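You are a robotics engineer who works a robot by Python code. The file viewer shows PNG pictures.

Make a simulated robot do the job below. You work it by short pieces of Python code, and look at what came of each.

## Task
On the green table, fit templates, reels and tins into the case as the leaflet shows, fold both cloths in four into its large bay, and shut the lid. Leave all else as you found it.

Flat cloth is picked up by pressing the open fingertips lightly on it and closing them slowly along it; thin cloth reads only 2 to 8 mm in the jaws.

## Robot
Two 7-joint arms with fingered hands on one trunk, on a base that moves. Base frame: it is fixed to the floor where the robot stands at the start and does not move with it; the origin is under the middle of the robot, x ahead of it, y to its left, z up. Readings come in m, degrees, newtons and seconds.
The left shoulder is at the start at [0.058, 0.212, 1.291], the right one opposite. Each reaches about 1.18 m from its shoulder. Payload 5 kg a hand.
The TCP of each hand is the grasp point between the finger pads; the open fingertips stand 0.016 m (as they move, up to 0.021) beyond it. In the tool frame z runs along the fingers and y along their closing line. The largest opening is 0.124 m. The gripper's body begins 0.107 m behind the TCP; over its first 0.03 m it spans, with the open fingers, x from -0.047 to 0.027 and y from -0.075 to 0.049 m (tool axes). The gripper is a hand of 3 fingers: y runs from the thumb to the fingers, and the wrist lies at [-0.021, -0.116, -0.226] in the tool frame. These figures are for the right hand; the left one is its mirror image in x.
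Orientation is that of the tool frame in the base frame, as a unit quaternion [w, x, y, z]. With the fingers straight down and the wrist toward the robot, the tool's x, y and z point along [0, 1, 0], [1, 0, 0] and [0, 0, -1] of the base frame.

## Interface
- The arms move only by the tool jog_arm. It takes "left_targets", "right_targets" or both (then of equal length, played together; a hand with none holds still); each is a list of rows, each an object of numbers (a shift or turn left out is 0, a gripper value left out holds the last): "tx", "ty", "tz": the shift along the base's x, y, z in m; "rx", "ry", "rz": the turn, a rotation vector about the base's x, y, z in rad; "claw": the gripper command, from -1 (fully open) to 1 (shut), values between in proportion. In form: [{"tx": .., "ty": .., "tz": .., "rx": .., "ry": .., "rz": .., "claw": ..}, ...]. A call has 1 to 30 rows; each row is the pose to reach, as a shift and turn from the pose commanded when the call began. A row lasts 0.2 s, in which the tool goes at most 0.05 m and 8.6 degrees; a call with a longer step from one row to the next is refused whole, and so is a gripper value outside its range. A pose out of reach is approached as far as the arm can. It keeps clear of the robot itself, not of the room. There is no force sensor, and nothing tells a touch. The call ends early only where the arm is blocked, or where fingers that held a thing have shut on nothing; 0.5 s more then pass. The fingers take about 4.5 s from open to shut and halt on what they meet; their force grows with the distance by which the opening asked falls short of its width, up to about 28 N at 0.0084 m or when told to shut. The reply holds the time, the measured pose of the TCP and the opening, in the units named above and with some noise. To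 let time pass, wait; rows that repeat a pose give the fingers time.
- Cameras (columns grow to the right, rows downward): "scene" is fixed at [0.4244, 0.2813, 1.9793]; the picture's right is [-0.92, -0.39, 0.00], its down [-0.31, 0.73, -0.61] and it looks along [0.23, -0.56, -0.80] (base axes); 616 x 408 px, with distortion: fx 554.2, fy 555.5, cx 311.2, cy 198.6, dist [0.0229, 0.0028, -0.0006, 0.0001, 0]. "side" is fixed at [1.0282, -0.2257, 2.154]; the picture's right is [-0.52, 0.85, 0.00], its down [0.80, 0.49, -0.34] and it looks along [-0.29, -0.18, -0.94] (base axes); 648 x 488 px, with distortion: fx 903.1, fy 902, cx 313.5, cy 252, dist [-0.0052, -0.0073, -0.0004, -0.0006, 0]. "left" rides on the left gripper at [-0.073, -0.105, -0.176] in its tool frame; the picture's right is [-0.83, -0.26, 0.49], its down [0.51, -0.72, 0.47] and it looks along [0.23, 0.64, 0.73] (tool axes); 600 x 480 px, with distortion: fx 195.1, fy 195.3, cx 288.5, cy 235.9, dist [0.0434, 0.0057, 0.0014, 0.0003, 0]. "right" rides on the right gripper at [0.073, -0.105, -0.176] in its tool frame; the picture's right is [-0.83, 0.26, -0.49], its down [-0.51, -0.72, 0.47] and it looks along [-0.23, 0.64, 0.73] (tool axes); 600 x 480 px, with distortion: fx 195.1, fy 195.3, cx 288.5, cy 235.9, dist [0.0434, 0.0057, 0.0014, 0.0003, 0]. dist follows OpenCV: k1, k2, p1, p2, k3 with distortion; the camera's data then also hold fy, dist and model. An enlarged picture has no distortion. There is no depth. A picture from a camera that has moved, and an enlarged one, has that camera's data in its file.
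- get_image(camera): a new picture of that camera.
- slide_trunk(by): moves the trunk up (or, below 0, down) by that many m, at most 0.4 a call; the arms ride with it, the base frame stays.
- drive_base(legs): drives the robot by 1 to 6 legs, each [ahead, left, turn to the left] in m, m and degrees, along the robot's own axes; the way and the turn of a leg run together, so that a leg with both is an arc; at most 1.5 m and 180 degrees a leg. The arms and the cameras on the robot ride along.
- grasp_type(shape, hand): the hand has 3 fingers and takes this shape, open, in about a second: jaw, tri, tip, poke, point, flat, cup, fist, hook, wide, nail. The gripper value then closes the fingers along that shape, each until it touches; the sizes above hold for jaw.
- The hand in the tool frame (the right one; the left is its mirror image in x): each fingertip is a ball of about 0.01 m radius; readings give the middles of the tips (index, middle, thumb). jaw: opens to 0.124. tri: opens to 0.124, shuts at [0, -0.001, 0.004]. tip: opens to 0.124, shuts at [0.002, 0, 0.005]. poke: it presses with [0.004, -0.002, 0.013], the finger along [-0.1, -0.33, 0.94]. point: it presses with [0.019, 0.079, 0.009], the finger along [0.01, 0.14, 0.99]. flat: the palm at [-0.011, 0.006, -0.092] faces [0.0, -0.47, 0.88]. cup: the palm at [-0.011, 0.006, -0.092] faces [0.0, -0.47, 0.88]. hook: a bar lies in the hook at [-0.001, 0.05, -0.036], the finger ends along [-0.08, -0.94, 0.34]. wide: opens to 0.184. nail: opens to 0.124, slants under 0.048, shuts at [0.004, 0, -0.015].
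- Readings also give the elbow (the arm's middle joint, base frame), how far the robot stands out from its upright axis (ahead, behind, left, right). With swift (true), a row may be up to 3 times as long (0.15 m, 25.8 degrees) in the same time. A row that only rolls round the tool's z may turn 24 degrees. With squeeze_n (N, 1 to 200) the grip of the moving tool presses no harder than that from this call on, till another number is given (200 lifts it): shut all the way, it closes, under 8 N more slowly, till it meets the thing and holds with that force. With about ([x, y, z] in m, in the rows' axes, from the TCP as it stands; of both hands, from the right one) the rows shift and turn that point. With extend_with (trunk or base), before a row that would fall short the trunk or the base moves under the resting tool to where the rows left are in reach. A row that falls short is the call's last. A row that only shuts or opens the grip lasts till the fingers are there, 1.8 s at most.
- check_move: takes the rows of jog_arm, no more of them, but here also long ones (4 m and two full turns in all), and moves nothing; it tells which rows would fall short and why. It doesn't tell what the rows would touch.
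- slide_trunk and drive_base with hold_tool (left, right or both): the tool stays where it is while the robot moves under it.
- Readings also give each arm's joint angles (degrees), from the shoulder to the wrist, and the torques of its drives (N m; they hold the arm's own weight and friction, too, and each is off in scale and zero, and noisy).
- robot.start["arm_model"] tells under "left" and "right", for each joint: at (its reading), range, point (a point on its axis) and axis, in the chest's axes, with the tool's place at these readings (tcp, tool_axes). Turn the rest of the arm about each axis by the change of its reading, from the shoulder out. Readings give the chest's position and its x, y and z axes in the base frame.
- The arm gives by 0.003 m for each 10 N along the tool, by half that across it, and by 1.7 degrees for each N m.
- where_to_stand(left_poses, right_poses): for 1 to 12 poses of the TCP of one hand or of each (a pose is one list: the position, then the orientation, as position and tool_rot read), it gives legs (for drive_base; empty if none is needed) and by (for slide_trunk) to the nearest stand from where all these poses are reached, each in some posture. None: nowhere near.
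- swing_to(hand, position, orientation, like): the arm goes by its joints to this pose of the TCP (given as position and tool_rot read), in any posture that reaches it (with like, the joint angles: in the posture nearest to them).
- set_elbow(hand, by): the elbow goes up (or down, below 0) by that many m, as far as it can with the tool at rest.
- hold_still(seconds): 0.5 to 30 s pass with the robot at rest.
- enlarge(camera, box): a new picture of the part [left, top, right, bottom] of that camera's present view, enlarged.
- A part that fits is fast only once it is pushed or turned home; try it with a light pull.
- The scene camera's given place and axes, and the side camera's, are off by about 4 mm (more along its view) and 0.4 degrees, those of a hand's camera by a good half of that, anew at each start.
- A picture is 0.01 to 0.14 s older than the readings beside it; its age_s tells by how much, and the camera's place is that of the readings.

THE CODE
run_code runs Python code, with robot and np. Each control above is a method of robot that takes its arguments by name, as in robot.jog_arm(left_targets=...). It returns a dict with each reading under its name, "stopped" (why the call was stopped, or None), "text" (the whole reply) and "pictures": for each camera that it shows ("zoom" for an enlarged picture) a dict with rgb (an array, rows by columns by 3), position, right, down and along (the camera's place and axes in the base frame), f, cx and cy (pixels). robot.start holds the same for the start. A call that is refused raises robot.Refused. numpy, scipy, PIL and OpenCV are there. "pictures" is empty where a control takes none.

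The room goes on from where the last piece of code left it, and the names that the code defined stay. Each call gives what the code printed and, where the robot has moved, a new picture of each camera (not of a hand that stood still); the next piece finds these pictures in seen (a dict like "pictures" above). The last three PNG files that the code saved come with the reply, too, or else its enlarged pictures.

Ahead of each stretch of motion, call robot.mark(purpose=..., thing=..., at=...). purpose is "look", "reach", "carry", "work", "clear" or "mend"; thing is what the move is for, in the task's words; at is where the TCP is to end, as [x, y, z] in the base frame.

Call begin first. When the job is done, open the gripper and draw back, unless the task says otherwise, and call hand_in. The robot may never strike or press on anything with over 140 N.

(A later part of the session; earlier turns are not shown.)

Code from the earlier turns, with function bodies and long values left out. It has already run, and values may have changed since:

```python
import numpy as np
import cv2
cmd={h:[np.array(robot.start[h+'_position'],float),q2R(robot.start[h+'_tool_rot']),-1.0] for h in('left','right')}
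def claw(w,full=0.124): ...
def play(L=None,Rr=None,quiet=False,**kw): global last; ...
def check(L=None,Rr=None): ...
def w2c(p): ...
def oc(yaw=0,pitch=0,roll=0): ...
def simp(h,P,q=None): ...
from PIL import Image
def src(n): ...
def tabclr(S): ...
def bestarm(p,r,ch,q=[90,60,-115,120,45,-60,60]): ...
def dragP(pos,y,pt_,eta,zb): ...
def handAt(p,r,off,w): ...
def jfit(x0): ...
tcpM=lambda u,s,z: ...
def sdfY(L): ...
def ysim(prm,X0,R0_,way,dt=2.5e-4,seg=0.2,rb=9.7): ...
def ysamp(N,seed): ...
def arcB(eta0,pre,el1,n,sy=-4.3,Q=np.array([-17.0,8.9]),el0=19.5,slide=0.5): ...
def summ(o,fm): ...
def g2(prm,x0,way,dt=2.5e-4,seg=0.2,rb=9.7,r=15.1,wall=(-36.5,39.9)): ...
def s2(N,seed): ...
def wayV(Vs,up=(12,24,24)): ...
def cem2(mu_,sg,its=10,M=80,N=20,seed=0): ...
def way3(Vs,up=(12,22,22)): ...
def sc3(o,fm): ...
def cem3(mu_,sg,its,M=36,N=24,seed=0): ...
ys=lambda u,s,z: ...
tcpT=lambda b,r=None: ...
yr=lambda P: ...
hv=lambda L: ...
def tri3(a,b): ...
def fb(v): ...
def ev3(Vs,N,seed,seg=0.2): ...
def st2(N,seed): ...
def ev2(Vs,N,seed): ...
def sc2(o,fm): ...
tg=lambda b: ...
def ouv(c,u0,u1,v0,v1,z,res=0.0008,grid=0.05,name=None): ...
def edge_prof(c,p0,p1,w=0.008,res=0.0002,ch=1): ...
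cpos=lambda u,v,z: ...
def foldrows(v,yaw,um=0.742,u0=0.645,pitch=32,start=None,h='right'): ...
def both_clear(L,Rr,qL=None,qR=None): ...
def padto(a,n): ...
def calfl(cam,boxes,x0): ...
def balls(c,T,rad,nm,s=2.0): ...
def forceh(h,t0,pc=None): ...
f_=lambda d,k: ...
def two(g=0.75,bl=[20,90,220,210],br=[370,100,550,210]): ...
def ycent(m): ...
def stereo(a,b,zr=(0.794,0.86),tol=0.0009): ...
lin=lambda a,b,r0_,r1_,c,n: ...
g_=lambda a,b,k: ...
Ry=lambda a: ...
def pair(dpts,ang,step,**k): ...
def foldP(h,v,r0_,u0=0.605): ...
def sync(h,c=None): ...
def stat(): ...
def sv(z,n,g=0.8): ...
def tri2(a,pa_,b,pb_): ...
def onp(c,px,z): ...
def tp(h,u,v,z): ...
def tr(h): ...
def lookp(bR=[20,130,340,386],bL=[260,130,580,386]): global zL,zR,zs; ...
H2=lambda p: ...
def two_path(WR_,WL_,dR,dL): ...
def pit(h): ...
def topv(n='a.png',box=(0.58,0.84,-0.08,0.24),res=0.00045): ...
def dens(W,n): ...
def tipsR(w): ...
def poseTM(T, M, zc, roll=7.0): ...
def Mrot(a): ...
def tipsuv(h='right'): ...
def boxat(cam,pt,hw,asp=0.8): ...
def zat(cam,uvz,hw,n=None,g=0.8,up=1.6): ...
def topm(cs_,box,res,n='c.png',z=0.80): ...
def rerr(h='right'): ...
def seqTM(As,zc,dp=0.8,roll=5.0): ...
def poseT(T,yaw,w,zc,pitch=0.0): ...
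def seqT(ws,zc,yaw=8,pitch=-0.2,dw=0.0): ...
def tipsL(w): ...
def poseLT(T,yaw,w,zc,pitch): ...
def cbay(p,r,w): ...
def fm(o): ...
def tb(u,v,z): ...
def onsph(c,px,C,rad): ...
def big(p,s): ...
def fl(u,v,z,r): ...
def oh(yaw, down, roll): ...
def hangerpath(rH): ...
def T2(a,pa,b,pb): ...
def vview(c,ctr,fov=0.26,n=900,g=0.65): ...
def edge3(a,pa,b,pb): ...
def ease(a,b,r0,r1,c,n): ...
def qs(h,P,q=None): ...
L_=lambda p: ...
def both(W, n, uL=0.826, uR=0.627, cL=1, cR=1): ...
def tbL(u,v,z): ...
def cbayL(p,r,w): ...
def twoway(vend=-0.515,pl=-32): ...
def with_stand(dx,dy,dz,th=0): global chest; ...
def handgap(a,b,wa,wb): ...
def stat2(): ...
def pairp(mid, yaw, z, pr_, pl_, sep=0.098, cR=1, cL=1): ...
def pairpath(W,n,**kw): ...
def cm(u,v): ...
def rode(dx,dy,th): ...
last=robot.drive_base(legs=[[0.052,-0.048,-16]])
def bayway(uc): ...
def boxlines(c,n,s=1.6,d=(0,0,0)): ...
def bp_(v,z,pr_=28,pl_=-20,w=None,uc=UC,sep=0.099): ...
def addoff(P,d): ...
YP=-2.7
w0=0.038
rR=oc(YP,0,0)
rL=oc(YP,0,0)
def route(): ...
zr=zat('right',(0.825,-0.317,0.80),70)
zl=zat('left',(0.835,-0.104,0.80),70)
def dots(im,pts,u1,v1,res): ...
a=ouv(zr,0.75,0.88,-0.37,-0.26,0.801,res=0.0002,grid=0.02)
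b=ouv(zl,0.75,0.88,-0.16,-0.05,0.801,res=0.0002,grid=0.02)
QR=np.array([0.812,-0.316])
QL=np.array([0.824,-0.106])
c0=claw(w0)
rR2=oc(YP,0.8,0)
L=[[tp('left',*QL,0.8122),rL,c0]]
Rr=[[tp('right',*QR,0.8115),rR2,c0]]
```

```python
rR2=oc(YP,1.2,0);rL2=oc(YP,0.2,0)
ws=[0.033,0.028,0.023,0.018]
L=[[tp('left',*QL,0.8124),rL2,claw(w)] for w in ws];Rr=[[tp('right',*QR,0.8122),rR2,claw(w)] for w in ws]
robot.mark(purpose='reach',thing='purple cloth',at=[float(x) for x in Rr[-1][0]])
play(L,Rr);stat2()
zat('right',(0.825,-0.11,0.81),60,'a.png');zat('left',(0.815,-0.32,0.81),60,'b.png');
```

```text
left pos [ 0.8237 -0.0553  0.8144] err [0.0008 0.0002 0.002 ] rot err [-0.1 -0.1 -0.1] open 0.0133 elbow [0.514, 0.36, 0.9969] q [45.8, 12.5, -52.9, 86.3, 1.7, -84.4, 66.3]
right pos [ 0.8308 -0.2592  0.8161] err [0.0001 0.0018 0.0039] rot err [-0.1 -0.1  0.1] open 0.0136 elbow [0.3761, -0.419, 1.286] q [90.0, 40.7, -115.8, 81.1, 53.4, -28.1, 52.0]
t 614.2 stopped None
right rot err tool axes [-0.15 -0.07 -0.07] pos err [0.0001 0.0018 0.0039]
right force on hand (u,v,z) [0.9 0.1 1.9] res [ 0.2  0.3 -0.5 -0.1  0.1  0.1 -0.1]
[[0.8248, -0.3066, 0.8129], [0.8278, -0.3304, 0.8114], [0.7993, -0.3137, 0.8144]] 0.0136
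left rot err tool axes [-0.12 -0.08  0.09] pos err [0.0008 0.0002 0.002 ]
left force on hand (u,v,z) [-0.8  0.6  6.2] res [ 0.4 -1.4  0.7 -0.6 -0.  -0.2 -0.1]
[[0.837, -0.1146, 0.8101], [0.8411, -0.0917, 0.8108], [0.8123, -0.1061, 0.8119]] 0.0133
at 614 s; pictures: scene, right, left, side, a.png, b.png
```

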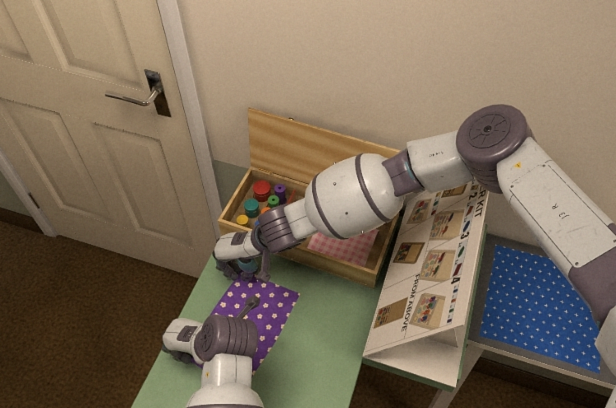

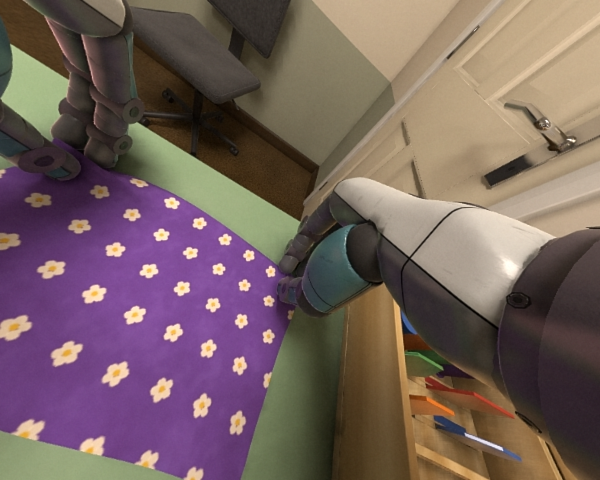

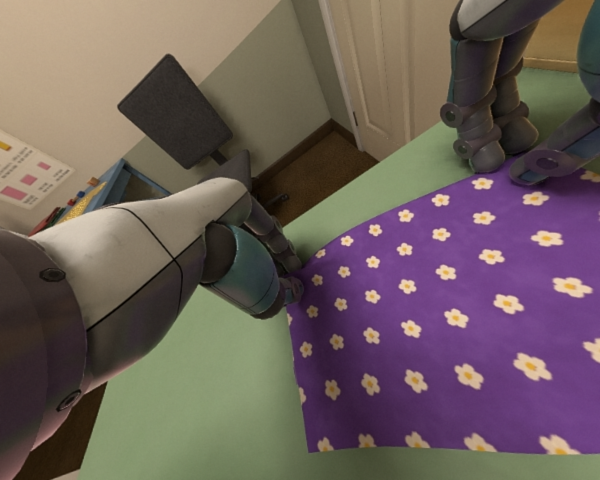

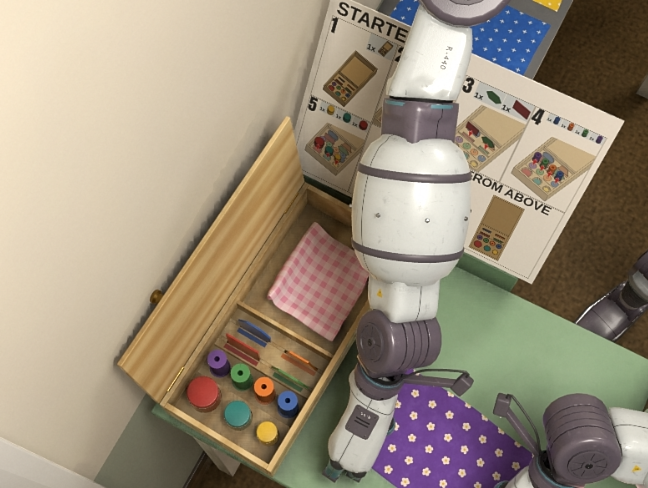

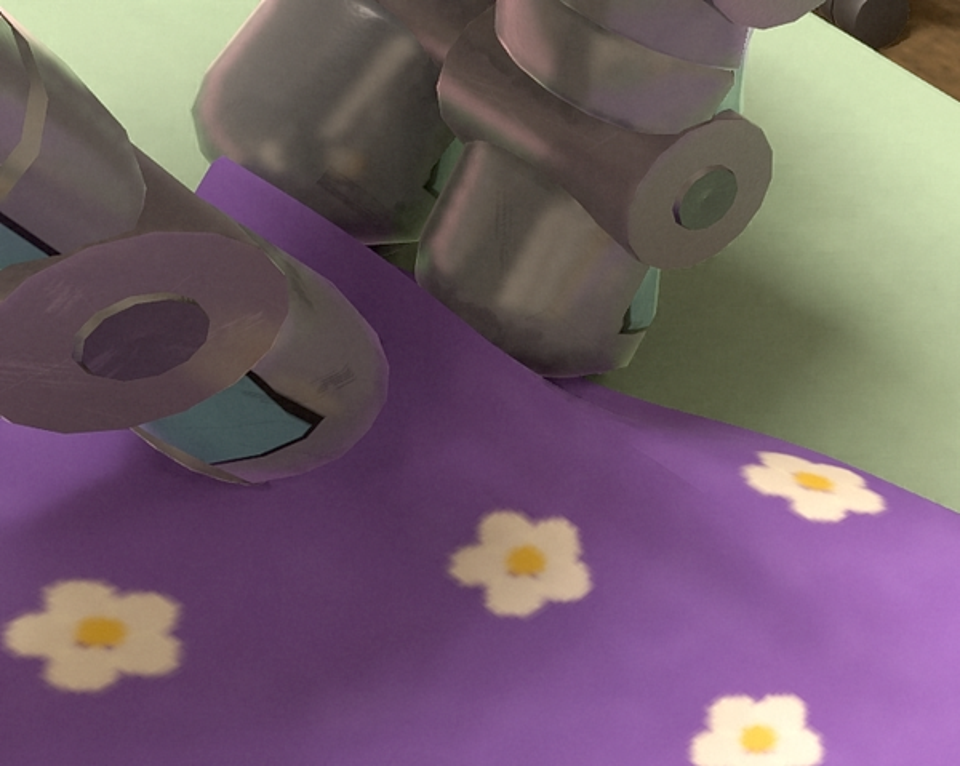

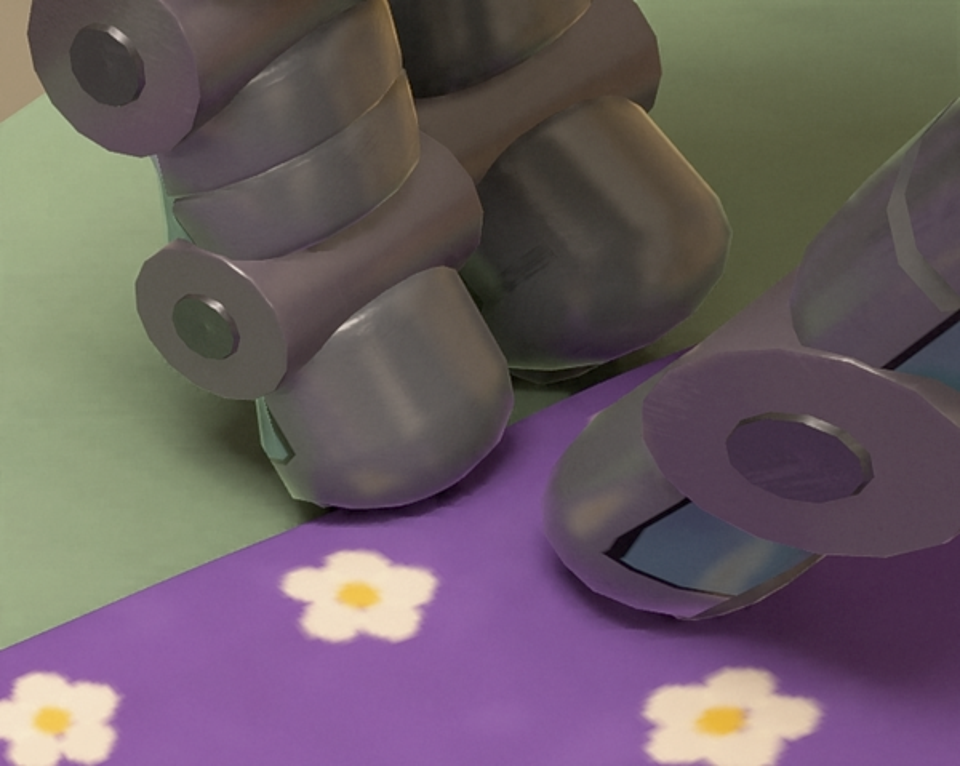

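```python
zr=zat('right',(0.815,-0.317,0.80),80,'b.png');zl=zat('left',(0.815,-0.31,0.80),70)
a=ouv(zr,0.73,0.86,-0.37,-0.24,0.801,res=0.0002,grid=0.02);dots(a,tipsuv('right'),0.86,-0.24,0.0002)
b=ouv(zl,0.73,0.86,-0.37,-0.24,0.801,res=0.0002,grid=0.02);dots(b,tipsuv('right'),0.86,-0.24,0.0002)
Image.fromarray(np.hstack([b,a])).save('a.png')
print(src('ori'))
for p in(-2,0,2): print(p,[w2c(oc(YP,p,0).apply(t)).round(4) for t in tipsR(0.038)])
```

```text
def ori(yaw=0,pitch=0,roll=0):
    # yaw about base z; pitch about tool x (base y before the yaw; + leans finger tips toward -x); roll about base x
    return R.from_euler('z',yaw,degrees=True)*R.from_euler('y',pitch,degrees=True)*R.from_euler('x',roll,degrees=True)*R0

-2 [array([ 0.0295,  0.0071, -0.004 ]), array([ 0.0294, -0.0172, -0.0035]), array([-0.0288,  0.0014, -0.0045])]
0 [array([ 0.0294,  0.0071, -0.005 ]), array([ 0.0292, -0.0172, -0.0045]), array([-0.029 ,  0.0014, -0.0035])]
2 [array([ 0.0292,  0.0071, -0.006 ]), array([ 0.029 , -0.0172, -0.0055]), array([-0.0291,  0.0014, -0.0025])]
at 614 s; pictures: b.png, a.png
```

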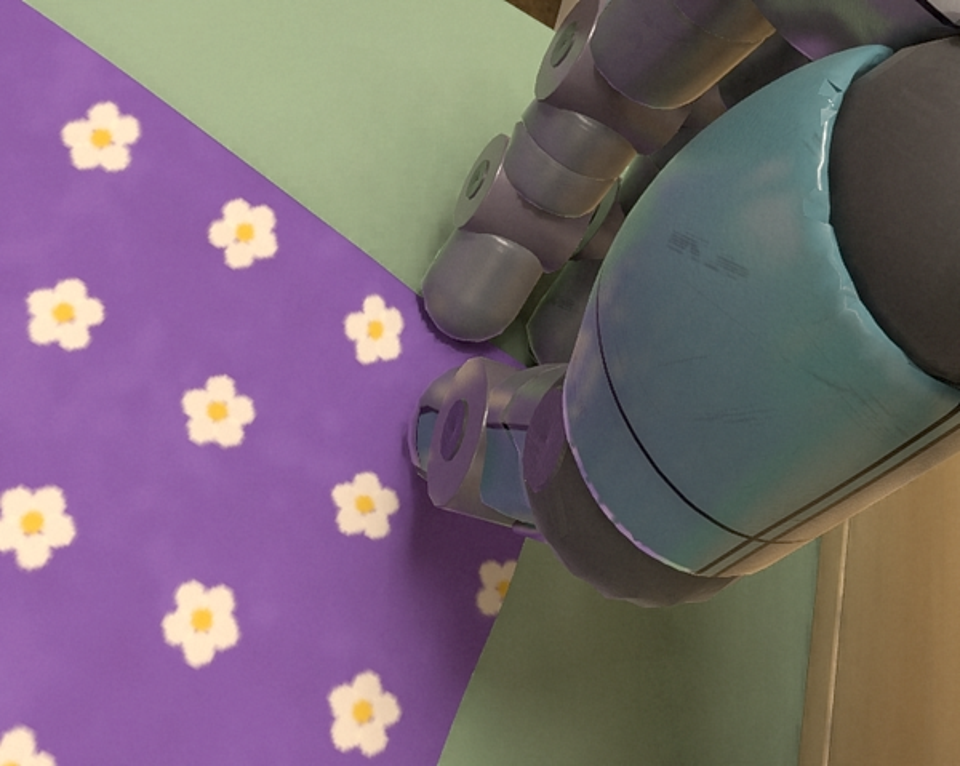

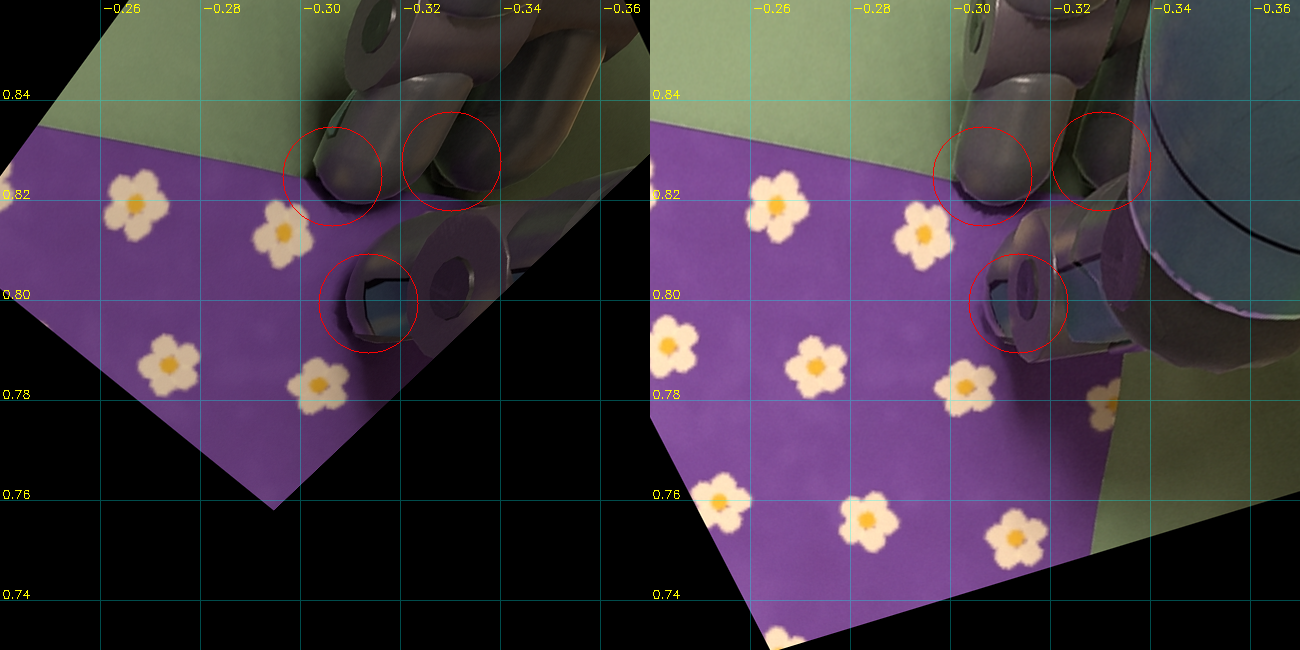

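```python
QR0=QR.copy();QR=np.array([0.799,-0.312]);rR2=oc(YP,-1.8,0)
L=[[tp('left',*QL,0.8124),rL2,1]]
Rr=[[tp('right',*QR0,0.821),oc(YP,0,0),claw(0.018)],[tp('right',*(QR0*.6+QR*.4),0.824),rR2,claw(0.038)],[tp('right',*QR,0.824),rR2,claw(0.038)],[tp('right',*QR,0.821),rR2,claw(0.038)],[tp('right',*QR,0.816),rR2,claw(0.038)],[tp('right',*QR,0.8125),rR2,claw(0.038)]]
robot.mark(purpose='mend',thing='purple cloth',at=[float(x) for x in Rr[-1][0]])
play(L,Rr,squeeze_n=15);stat2()
zat('right',(0.825,-0.11,0.81),60,'a.png');zat('left',(0.80,-0.315,0.81),60,'b.png');
zr=zat('right',(0.80,-0.317,0.80),80)
a=ouv(zr,0.73,0.86,-0.37,-0.24,0.801,res=0.0002,grid=0.02);dots(a,tipsuv('right'),0.86,-0.24,0.0002);Image.fromarray(a).save('c.png')
```

```text
left pos [ 0.8236 -0.0548  0.8151] err [0.0007 0.0007 0.0027] rot err [-0.2 -0.2  0.1] open 0.0028 elbow [0.514, 0.3601, 0.996] q [45.9, 12.6, -52.8, 86.5, 1.6, -84.5, 66.3]
right pos [ 0.8176 -0.2556  0.8181] err [0.0001 0.0022 0.0056] rot err [-0.2  0.2 -0.1] open 0.0388 elbow [0.3559, -0.431, 1.2778] q [88.3, 43.4, -113.6, 85.1, 44.0, -28.7, 58.6]
t 616.0 stopped None
right rot err tool axes [ 0.18 -0.18  0.09] pos err [0.0001 0.0022 0.0056]
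right force on hand (u,v,z) [ 0.8 -0.2  6.4] res [-0.5  0.2  0.5  0.3 -0.2 -0.   0. ]
[[0.8276, -0.3026, 0.8143], [0.8266, -0.3274, 0.8138], [0.7693, -0.3084, 0.8138]] 0.0388
left rot err tool axes [-0.2  -0.16 -0.07] pos err [0.0007 0.0007 0.0027]
left force on hand (u,v,z) [ 3.  -1.4  3.7] res [ 0.4 -0.3 -0.1 -0.2  0.  -0.1  0.1]
[[0.8332, -0.1146, 0.8102], [0.8324, -0.0908, 0.8121], [0.8166, -0.105, 0.8129]] 0.0028
at 616 s; pictures: scene, right, left, side, a.png, b.png, c.png
```

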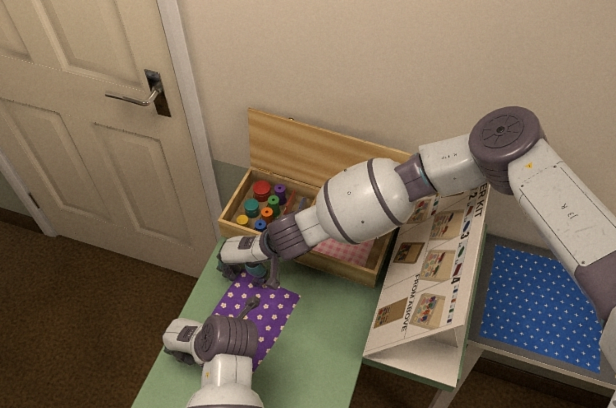

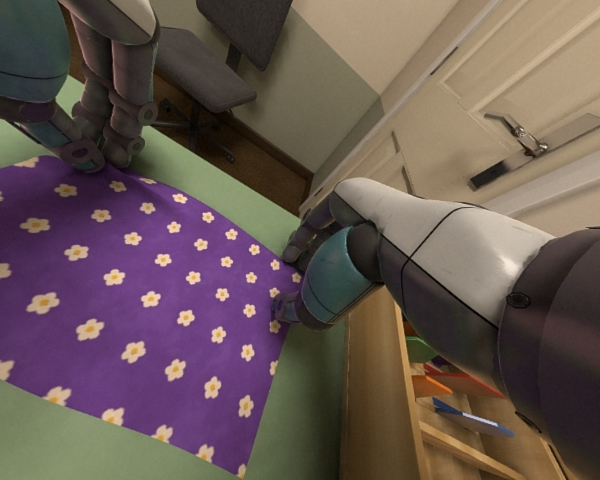

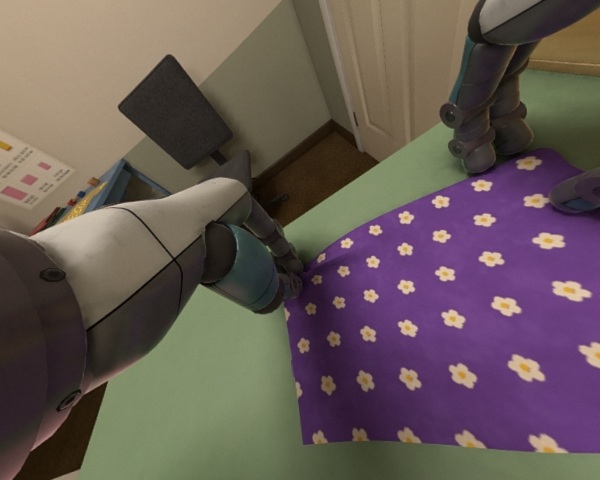

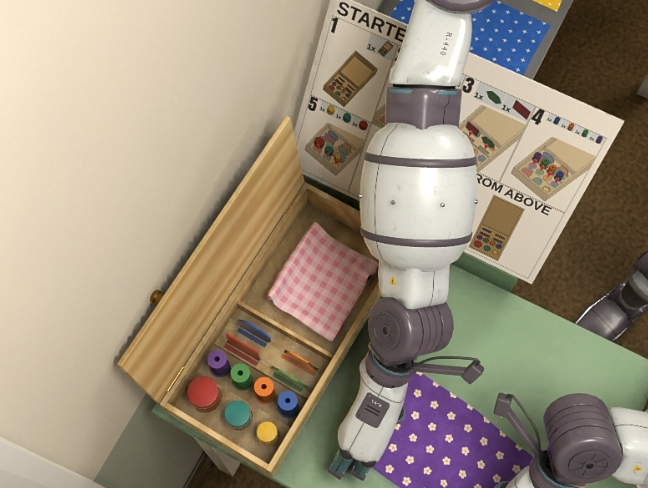

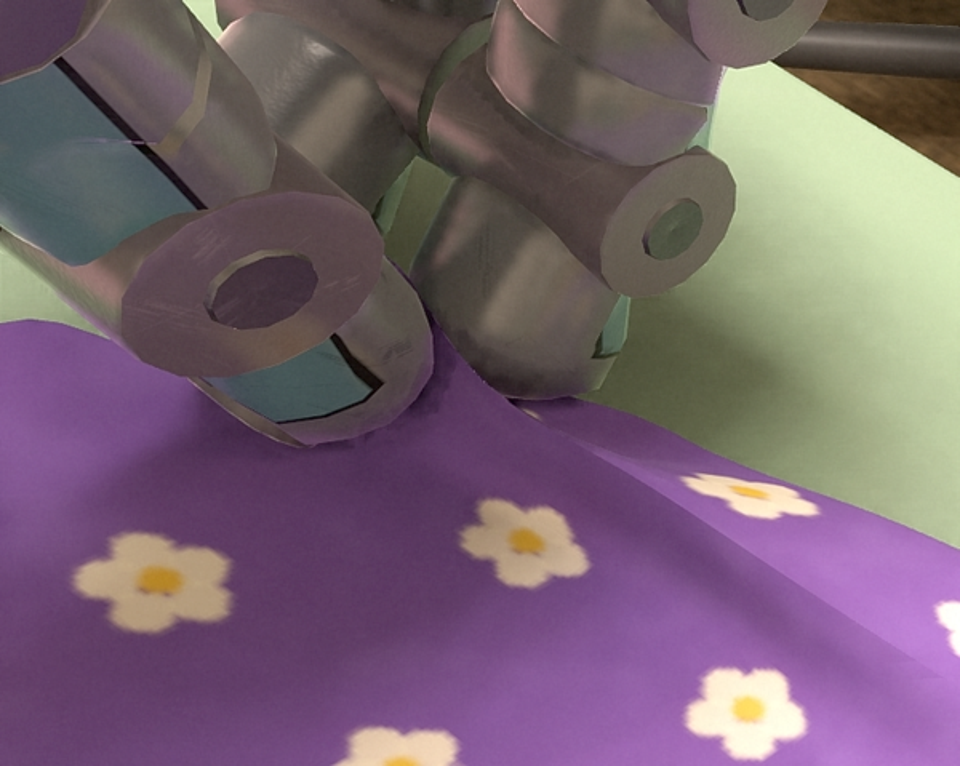

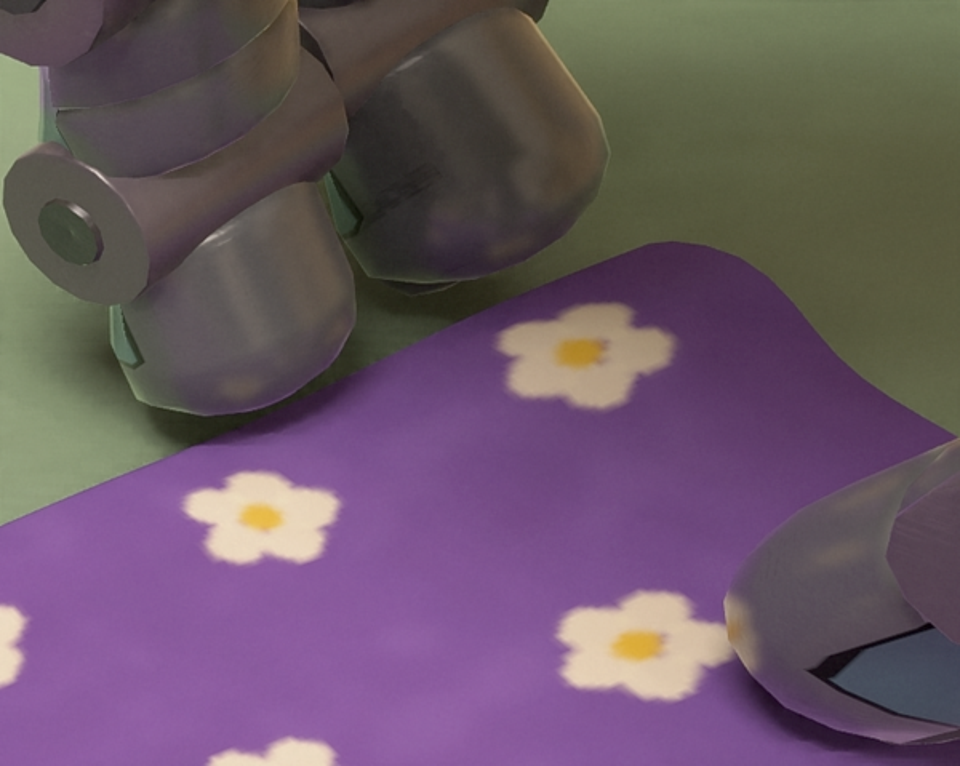

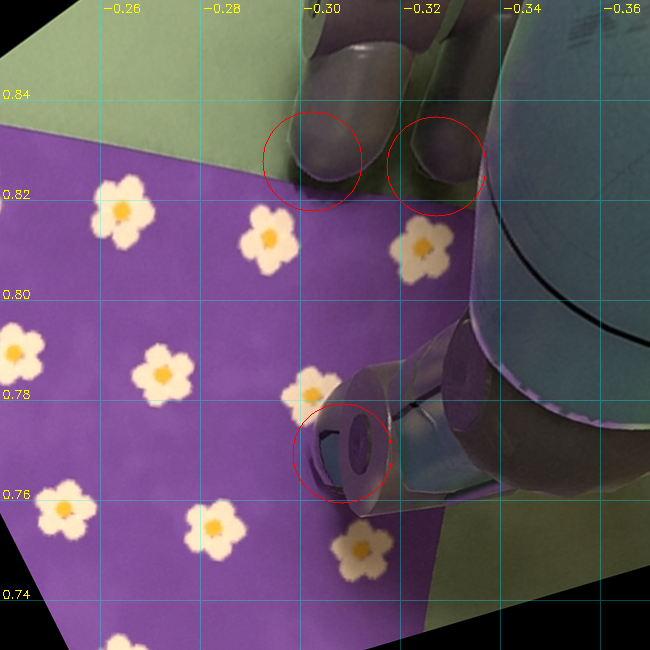

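```python
rR2=oc(YP,-0.8,0)
Rr=[[tp('right',*QR,0.8120-0.0003*i),rR2,claw(w)] for i,w in enumerate([0.038,0.033,0.028,0.023,0.018])]
play(None,Rr);stat2()
zat('left',(0.80,-0.315,0.81),60,'b.png');zat('right',(0.80,-0.317,0.80),80,'a.png');
```

```text
right pos [ 0.8183 -0.2563  0.8158] err [0.0008 0.0015 0.005 ] rot err [ 0.2 -0.2 -0.1] open 0.0143 elbow [0.3589, -0.43, 1.2792] q [88.7, 43.1, -114.1, 84.6, 45.8, -28.3, 57.6]
t 618.3 stopped None
right rot err tool axes [-0.17  0.15  0.09] pos err [0.0008 0.0015 0.005 ]
right force on hand (u,v,z) [3.4 0.1 4.1] res [-0.   0.  -0.1  0.1 -0.1  0.  -0.1]
[[0.814, -0.3032, 0.8115], [0.8159, -0.3267, 0.8126], [0.7902, -0.3088, 0.8145]] 0.0143
left rot err tool axes [-0.2   0.    0.01] pos err [0.0007 0.0006 0.0026]
left force on hand (u,v,z) [-0.9  0.4  6.5] res [ 1.4 -1.3 -0.2 -0.9  0.1 -0.2 -0.1]
[[0.8335, -0.1152, 0.811], [0.8325, -0.0899, 0.8123], [0.8166, -0.1051, 0.8128]] 0.0032
at 619 s; pictures: scene, right, side, b.png, a.png
```

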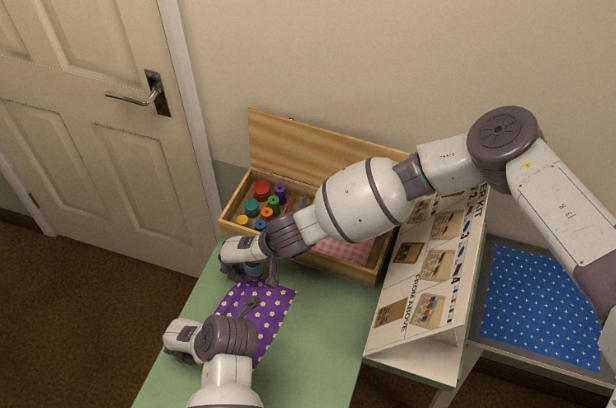

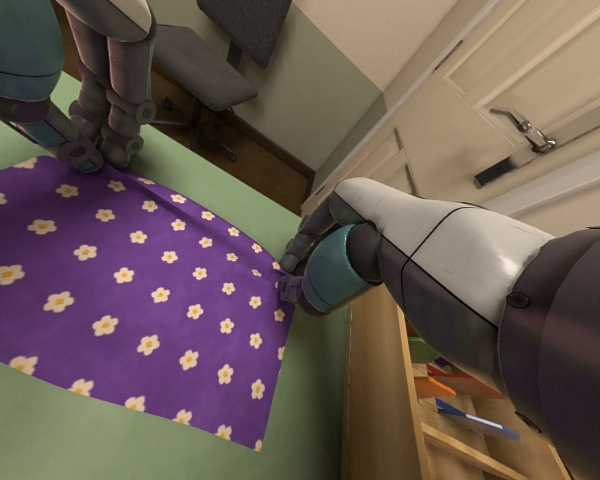

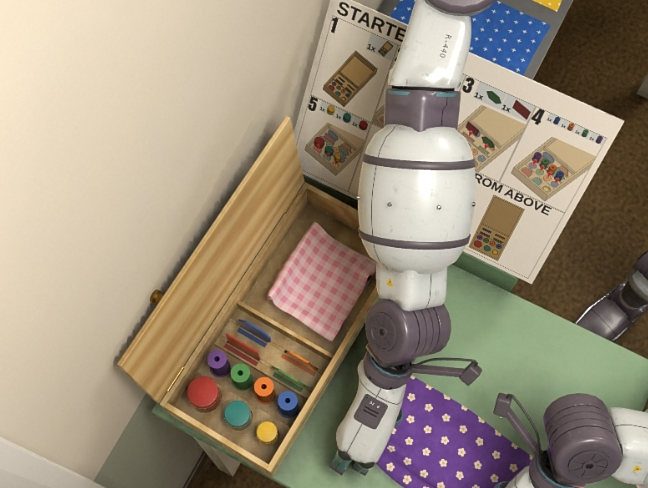

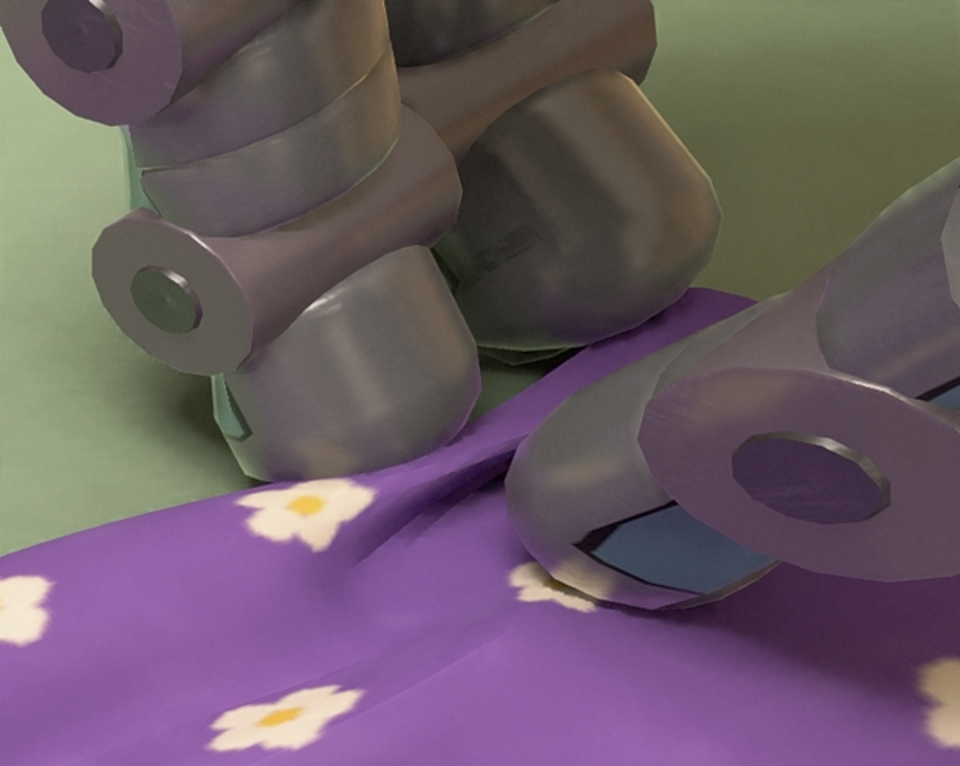

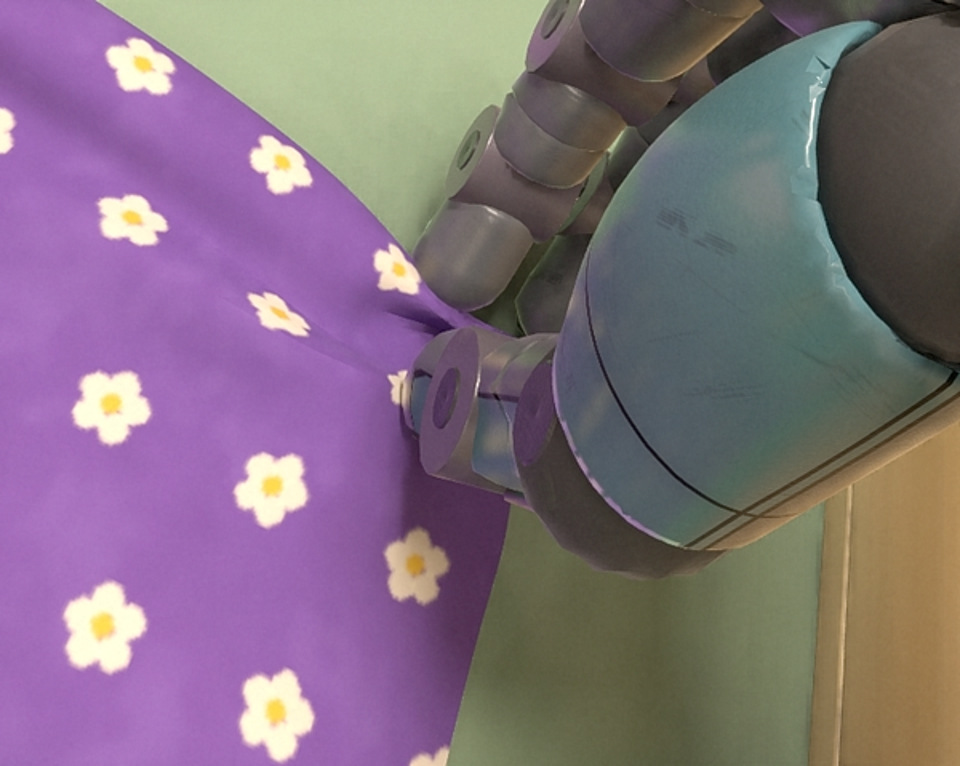

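```python
play(None,[[cmd['right'][0],rR2,1]],squeeze_n=15,quiet=True)
print(last['right_opening'],last['left_opening'],tipsuv('right').round(4),tipsuv('left').round(4))
pR=np.array([0.800,-0.312]);pL=np.array([0.824,-0.106]);SP=np.linalg.norm(pR-pL);print(SP,np.degrees(np.arctan2(pR[0]-pL[0],pL[1]-pR[1])))
def same(u,v,z,yl,yh,pit,sep=SP,c=1):
    x=np.array([-np.sin(np.radians(yl)),np.cos(np.radians(yl))]);m=np.array([u,v])
    return [tp('left',*(m+x*sep/2),z),oc(yh,pit,0),c],[tp('right',*(m-x*sep/2),z),oc(yh,pit,0),c]
def samepath(W,n,**k):
    o=[same(*w,**k) for w in dens(W,n)];return [x[0] for x in o],[x[1] for x in o]
m0=(pR+pL)/2
W=[(*m0,0.812,-6.6,YP,0),(m0[0]+0.003,m0[1],0.845,-6,-2.7,0),(0.835,m0[1],0.90,-4,-2,0),(0.885,m0[1],0.945,-1,-1,0),(0.945,m0[1],0.955,0,0,0)]
L,Rr=samepath(W,14)
simp('left',L);simp('right',Rr);both_clear(L,Rr);print([round(handgap(a,b,0.003,0.003),3) for a,b in zip(L,Rr)]);check(L,Rr)
```

```text
0.0088 0.0032 [[ 0.8098 -0.3021  0.8117]
 [ 0.8093 -0.3282  0.8129]
 [ 0.7921 -0.3094  0.8152]] [[ 0.8335 -0.1152  0.811 ]
 [ 0.8325 -0.0899  0.8123]
 [ 0.8166 -0.1051  0.8128]]
0.20739334608419818 -6.6452782102743955
sim left clear [0.439 0.24  0.403 0.057] at [13  0  0  0] of 14 margin 22 j6 err 0.0001 q [ 59.  11. -46.  78.   9. -89.  58.]
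sim right clear [0.095 0.053 0.166 0.149] at [4 0 0 0] of 14 margin 30 j3 err 0.0001 q [  99.   31. -113.   65.   85.  -32.   24.]
arms apart 0.013 at row 4 spheres [20. 20.]
[np.float64(0.019), np.float64(0.018), np.float64(0.018), np.float64(0.018), np.float64(0.018), np.float64(0.018), np.float64(0.018), np.float64(0.018), np.float64(0.017), np.float64(0.017), np.float64(0.017), np.float64(0.017), np.float64(0.017), np.float64(0.017)]
every row is in reach
left fingertips at the last pose, as now bent (base frame): [[0.953, -0.055, 0.952], [0.95, -0.03, 0.953], [0.936, -0.047, 0.954]]
right fingertips at the last pose, as now bent (base frame): [[0.973, -0.239, 0.952], [0.975, -0.264, 0.953], [0.955, -0.248, 0.955]]
at 620 s; pictures: scene, right, side
```

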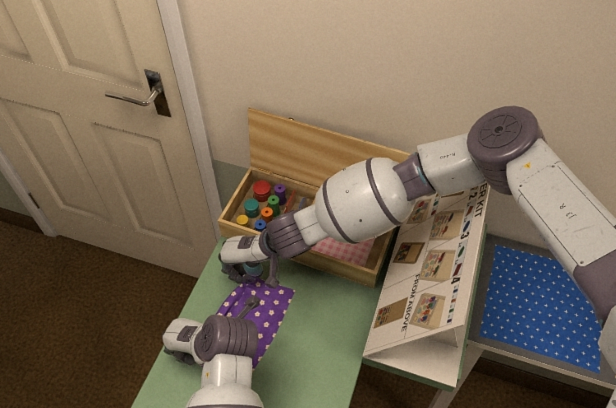

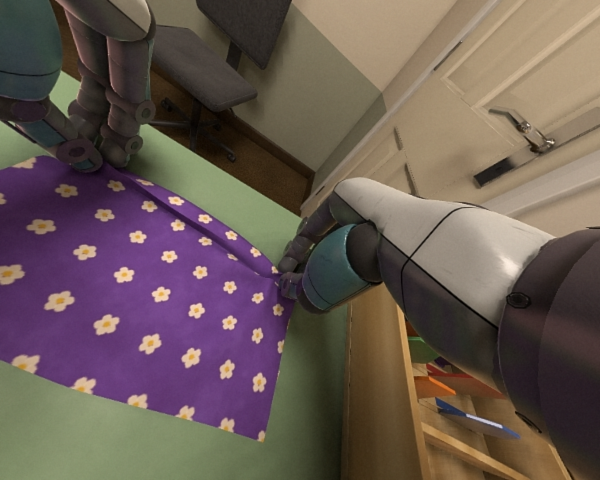

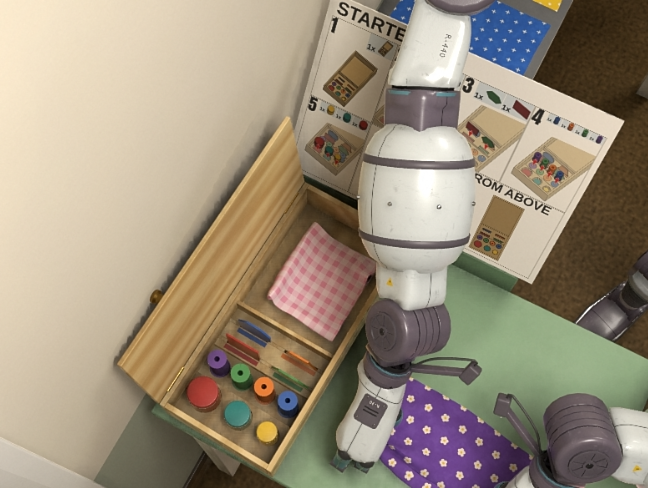

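```python
W=[(*m0,0.812,-6.6,YP,0),(m0[0]+0.003,m0[1],0.845,-6,-2.7,0),(0.83,m0[1],0.90,-4,-2,0),(0.862,m0[1],0.955,-1,-1,0)]
L,Rr=samepath(W,10)
robot.mark(purpose='mend',thing='purple cloth',at=[float(x) for x in Rr[-1][0]])
play(L,Rr,squeeze_n=15)
zat('right',(0.855,-0.16,0.88),170,'a.png');zat('left',(0.855,-0.26,0.88),170,'b.png');zat('scene',(0.855,-0.21,0.88),70,'c.png');
```

```text
left pos [ 0.8631 -0.0524  0.9554] err [ 0.0005 -0.0001  0.0004] rot err [0.2 0.  0.2] open 0.0032 elbow [0.5651, 0.3438, 1.0449] q [54.4, 12.1, -48.2, 90.9, 7.0, -96.1, 61.9]
right pos [ 0.8787 -0.2525  0.9562] err [0.0001 0.0022 0.0012] rot err [-0.1 -0.2  0.2] open 0.0066 elbow [0.3848, -0.422, 1.3622] q [101.8, 40.7, -115.9, 83.6, 68.5, -33.3, 40.7]
t 622.1 stopped None
at 623 s; pictures: scene, right, left, side, a.png, b.png, c.png
```

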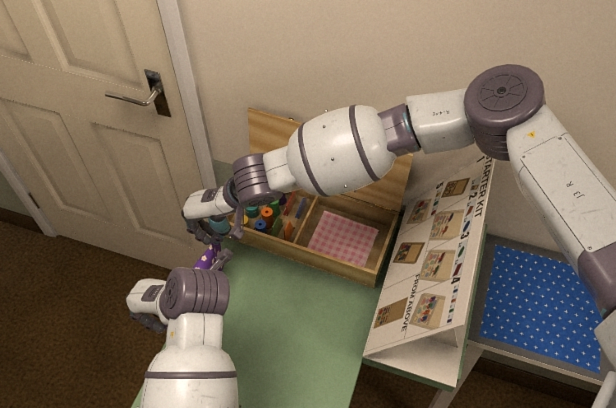

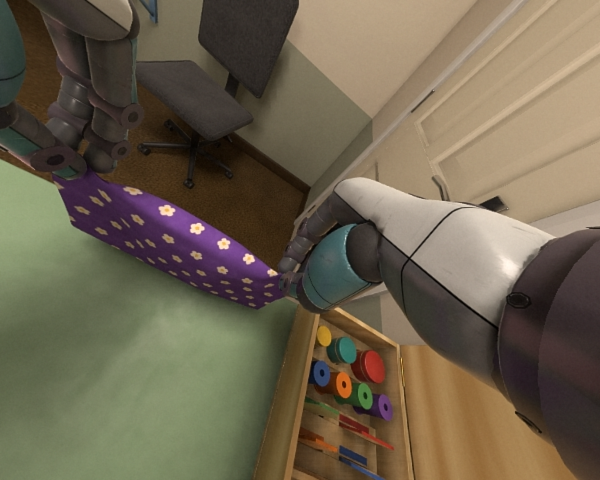

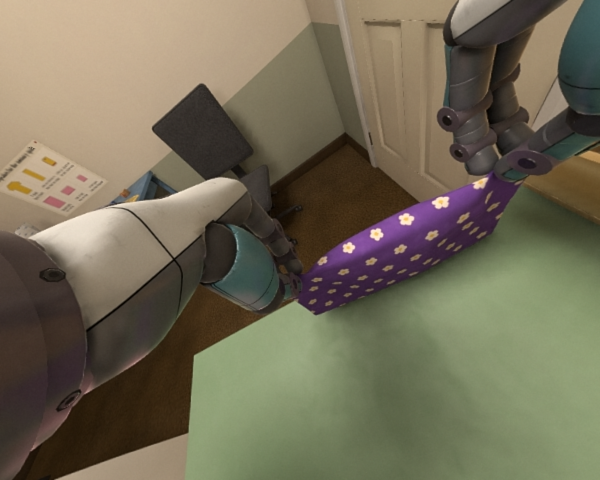

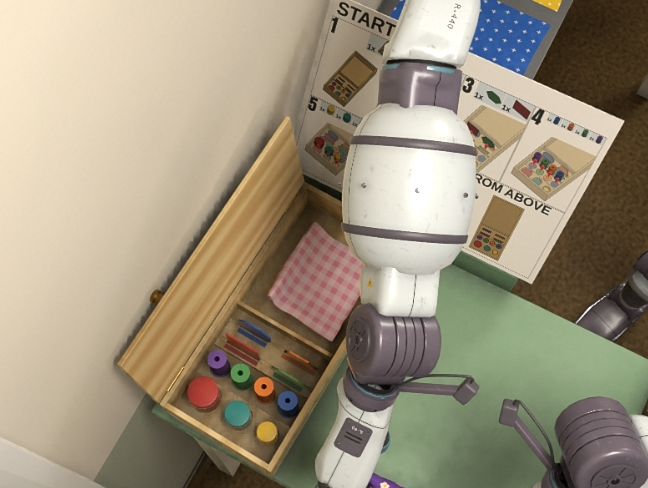

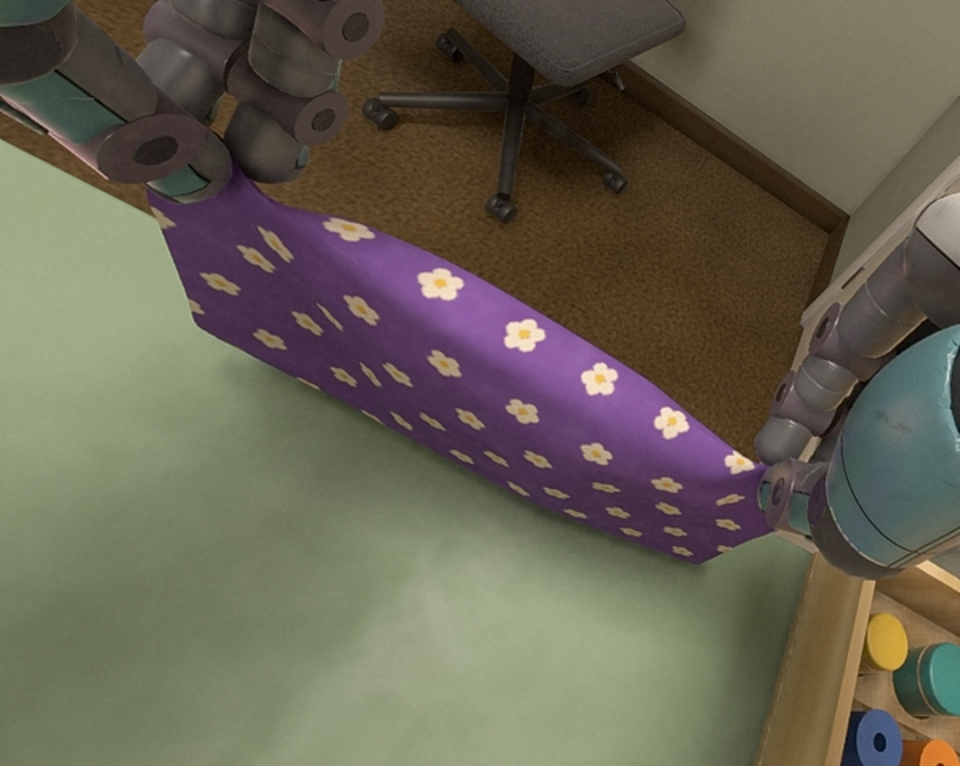

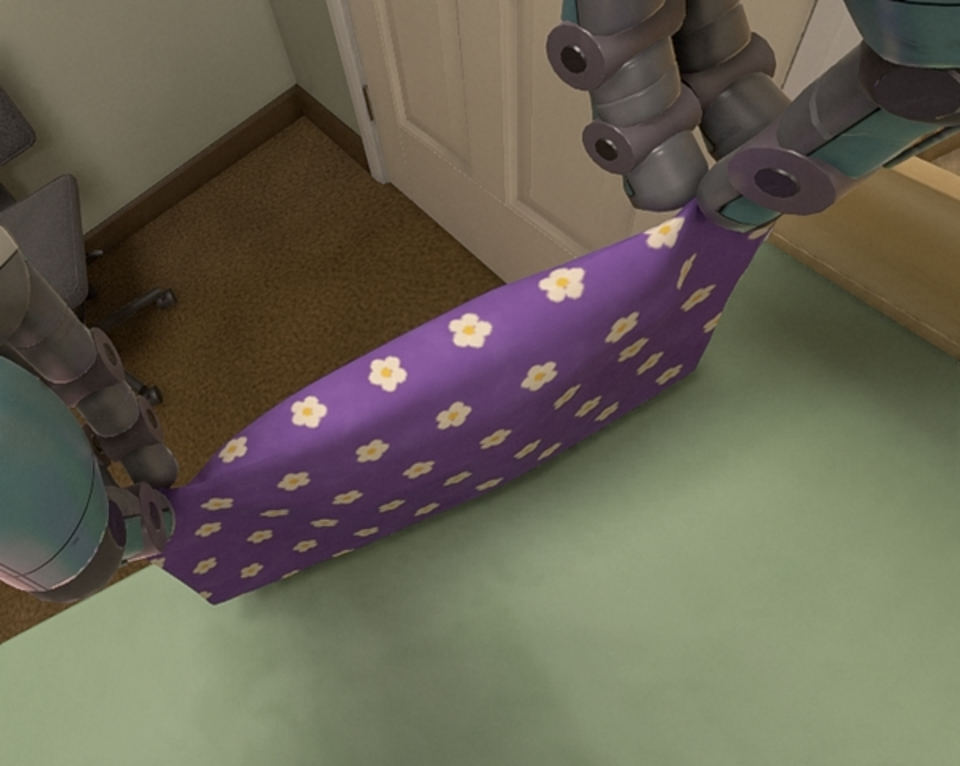

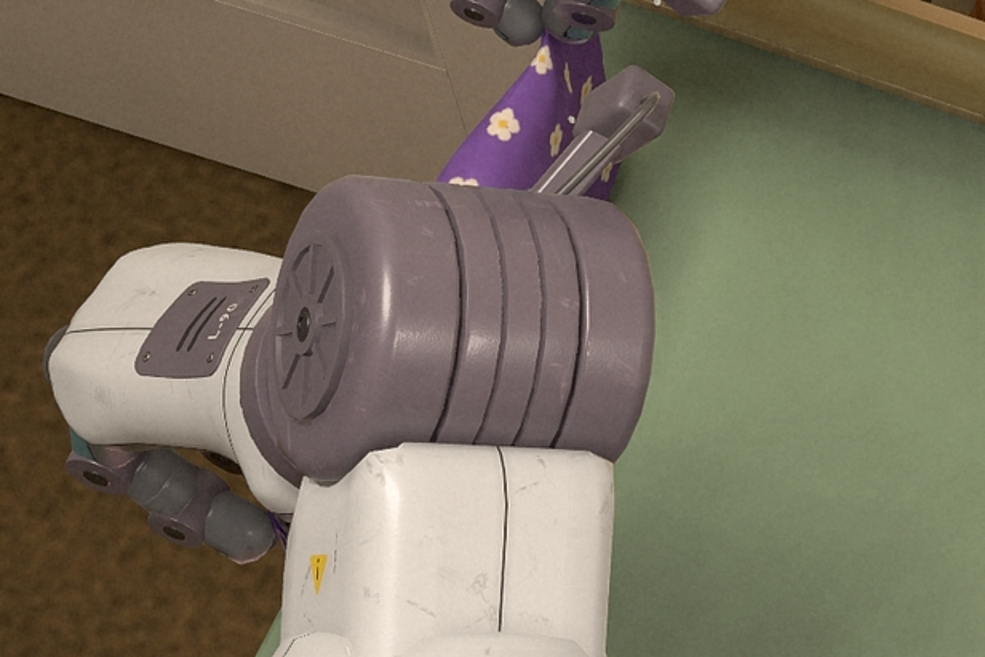

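```python
vm=m0[1]
for ue,pe in((0.72,-25),(0.70,-20),(0.70,-15),(0.72,-18)):
    W=[(0.862,vm,0.955,-1,-1,0),(0.925,vm,0.945,0,0,-3),(0.945,vm,0.895,0,0,-8),(0.905,vm,0.858,0,0,-14),(0.83,vm,0.842,0,0,-18),(0.77,vm,0.835,0,0,pe*.9),(ue,vm,0.831,0,0,pe)]
    L,Rr=samepath(W,20)
    print(ue,pe);simp('left',L);qLe=simp.q.copy();simp('right',Rr);qRe=simp.q.copy();both_clear(L,Rr)
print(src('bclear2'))
```

```text
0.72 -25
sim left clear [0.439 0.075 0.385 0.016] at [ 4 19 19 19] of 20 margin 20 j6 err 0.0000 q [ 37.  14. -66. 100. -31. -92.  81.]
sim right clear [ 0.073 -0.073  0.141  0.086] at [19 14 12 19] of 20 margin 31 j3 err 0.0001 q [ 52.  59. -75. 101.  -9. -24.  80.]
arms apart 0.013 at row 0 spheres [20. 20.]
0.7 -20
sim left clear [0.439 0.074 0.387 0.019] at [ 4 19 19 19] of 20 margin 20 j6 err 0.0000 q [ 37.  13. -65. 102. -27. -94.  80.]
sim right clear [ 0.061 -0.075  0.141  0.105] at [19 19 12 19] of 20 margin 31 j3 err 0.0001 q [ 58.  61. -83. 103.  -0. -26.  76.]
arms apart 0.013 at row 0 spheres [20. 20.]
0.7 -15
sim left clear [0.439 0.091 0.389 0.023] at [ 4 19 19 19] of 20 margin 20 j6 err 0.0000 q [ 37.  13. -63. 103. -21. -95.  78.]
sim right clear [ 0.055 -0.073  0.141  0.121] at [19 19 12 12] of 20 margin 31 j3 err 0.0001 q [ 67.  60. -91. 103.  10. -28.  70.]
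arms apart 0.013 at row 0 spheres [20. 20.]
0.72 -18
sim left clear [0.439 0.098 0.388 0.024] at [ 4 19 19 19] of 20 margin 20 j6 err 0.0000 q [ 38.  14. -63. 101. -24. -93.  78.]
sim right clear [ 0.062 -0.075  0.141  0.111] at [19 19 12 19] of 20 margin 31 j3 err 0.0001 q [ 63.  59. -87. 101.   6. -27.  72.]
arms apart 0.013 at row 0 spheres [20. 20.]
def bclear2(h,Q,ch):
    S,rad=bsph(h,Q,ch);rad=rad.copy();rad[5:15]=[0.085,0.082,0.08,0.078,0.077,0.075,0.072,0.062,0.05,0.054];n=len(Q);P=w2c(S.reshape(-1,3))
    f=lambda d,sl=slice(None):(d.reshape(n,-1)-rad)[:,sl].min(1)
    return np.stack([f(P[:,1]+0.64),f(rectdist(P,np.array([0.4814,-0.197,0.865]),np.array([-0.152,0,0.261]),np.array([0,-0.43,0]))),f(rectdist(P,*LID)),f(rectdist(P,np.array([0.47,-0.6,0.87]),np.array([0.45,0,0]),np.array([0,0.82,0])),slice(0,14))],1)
at 623 s; pictures: none, as the robot has not moved
```

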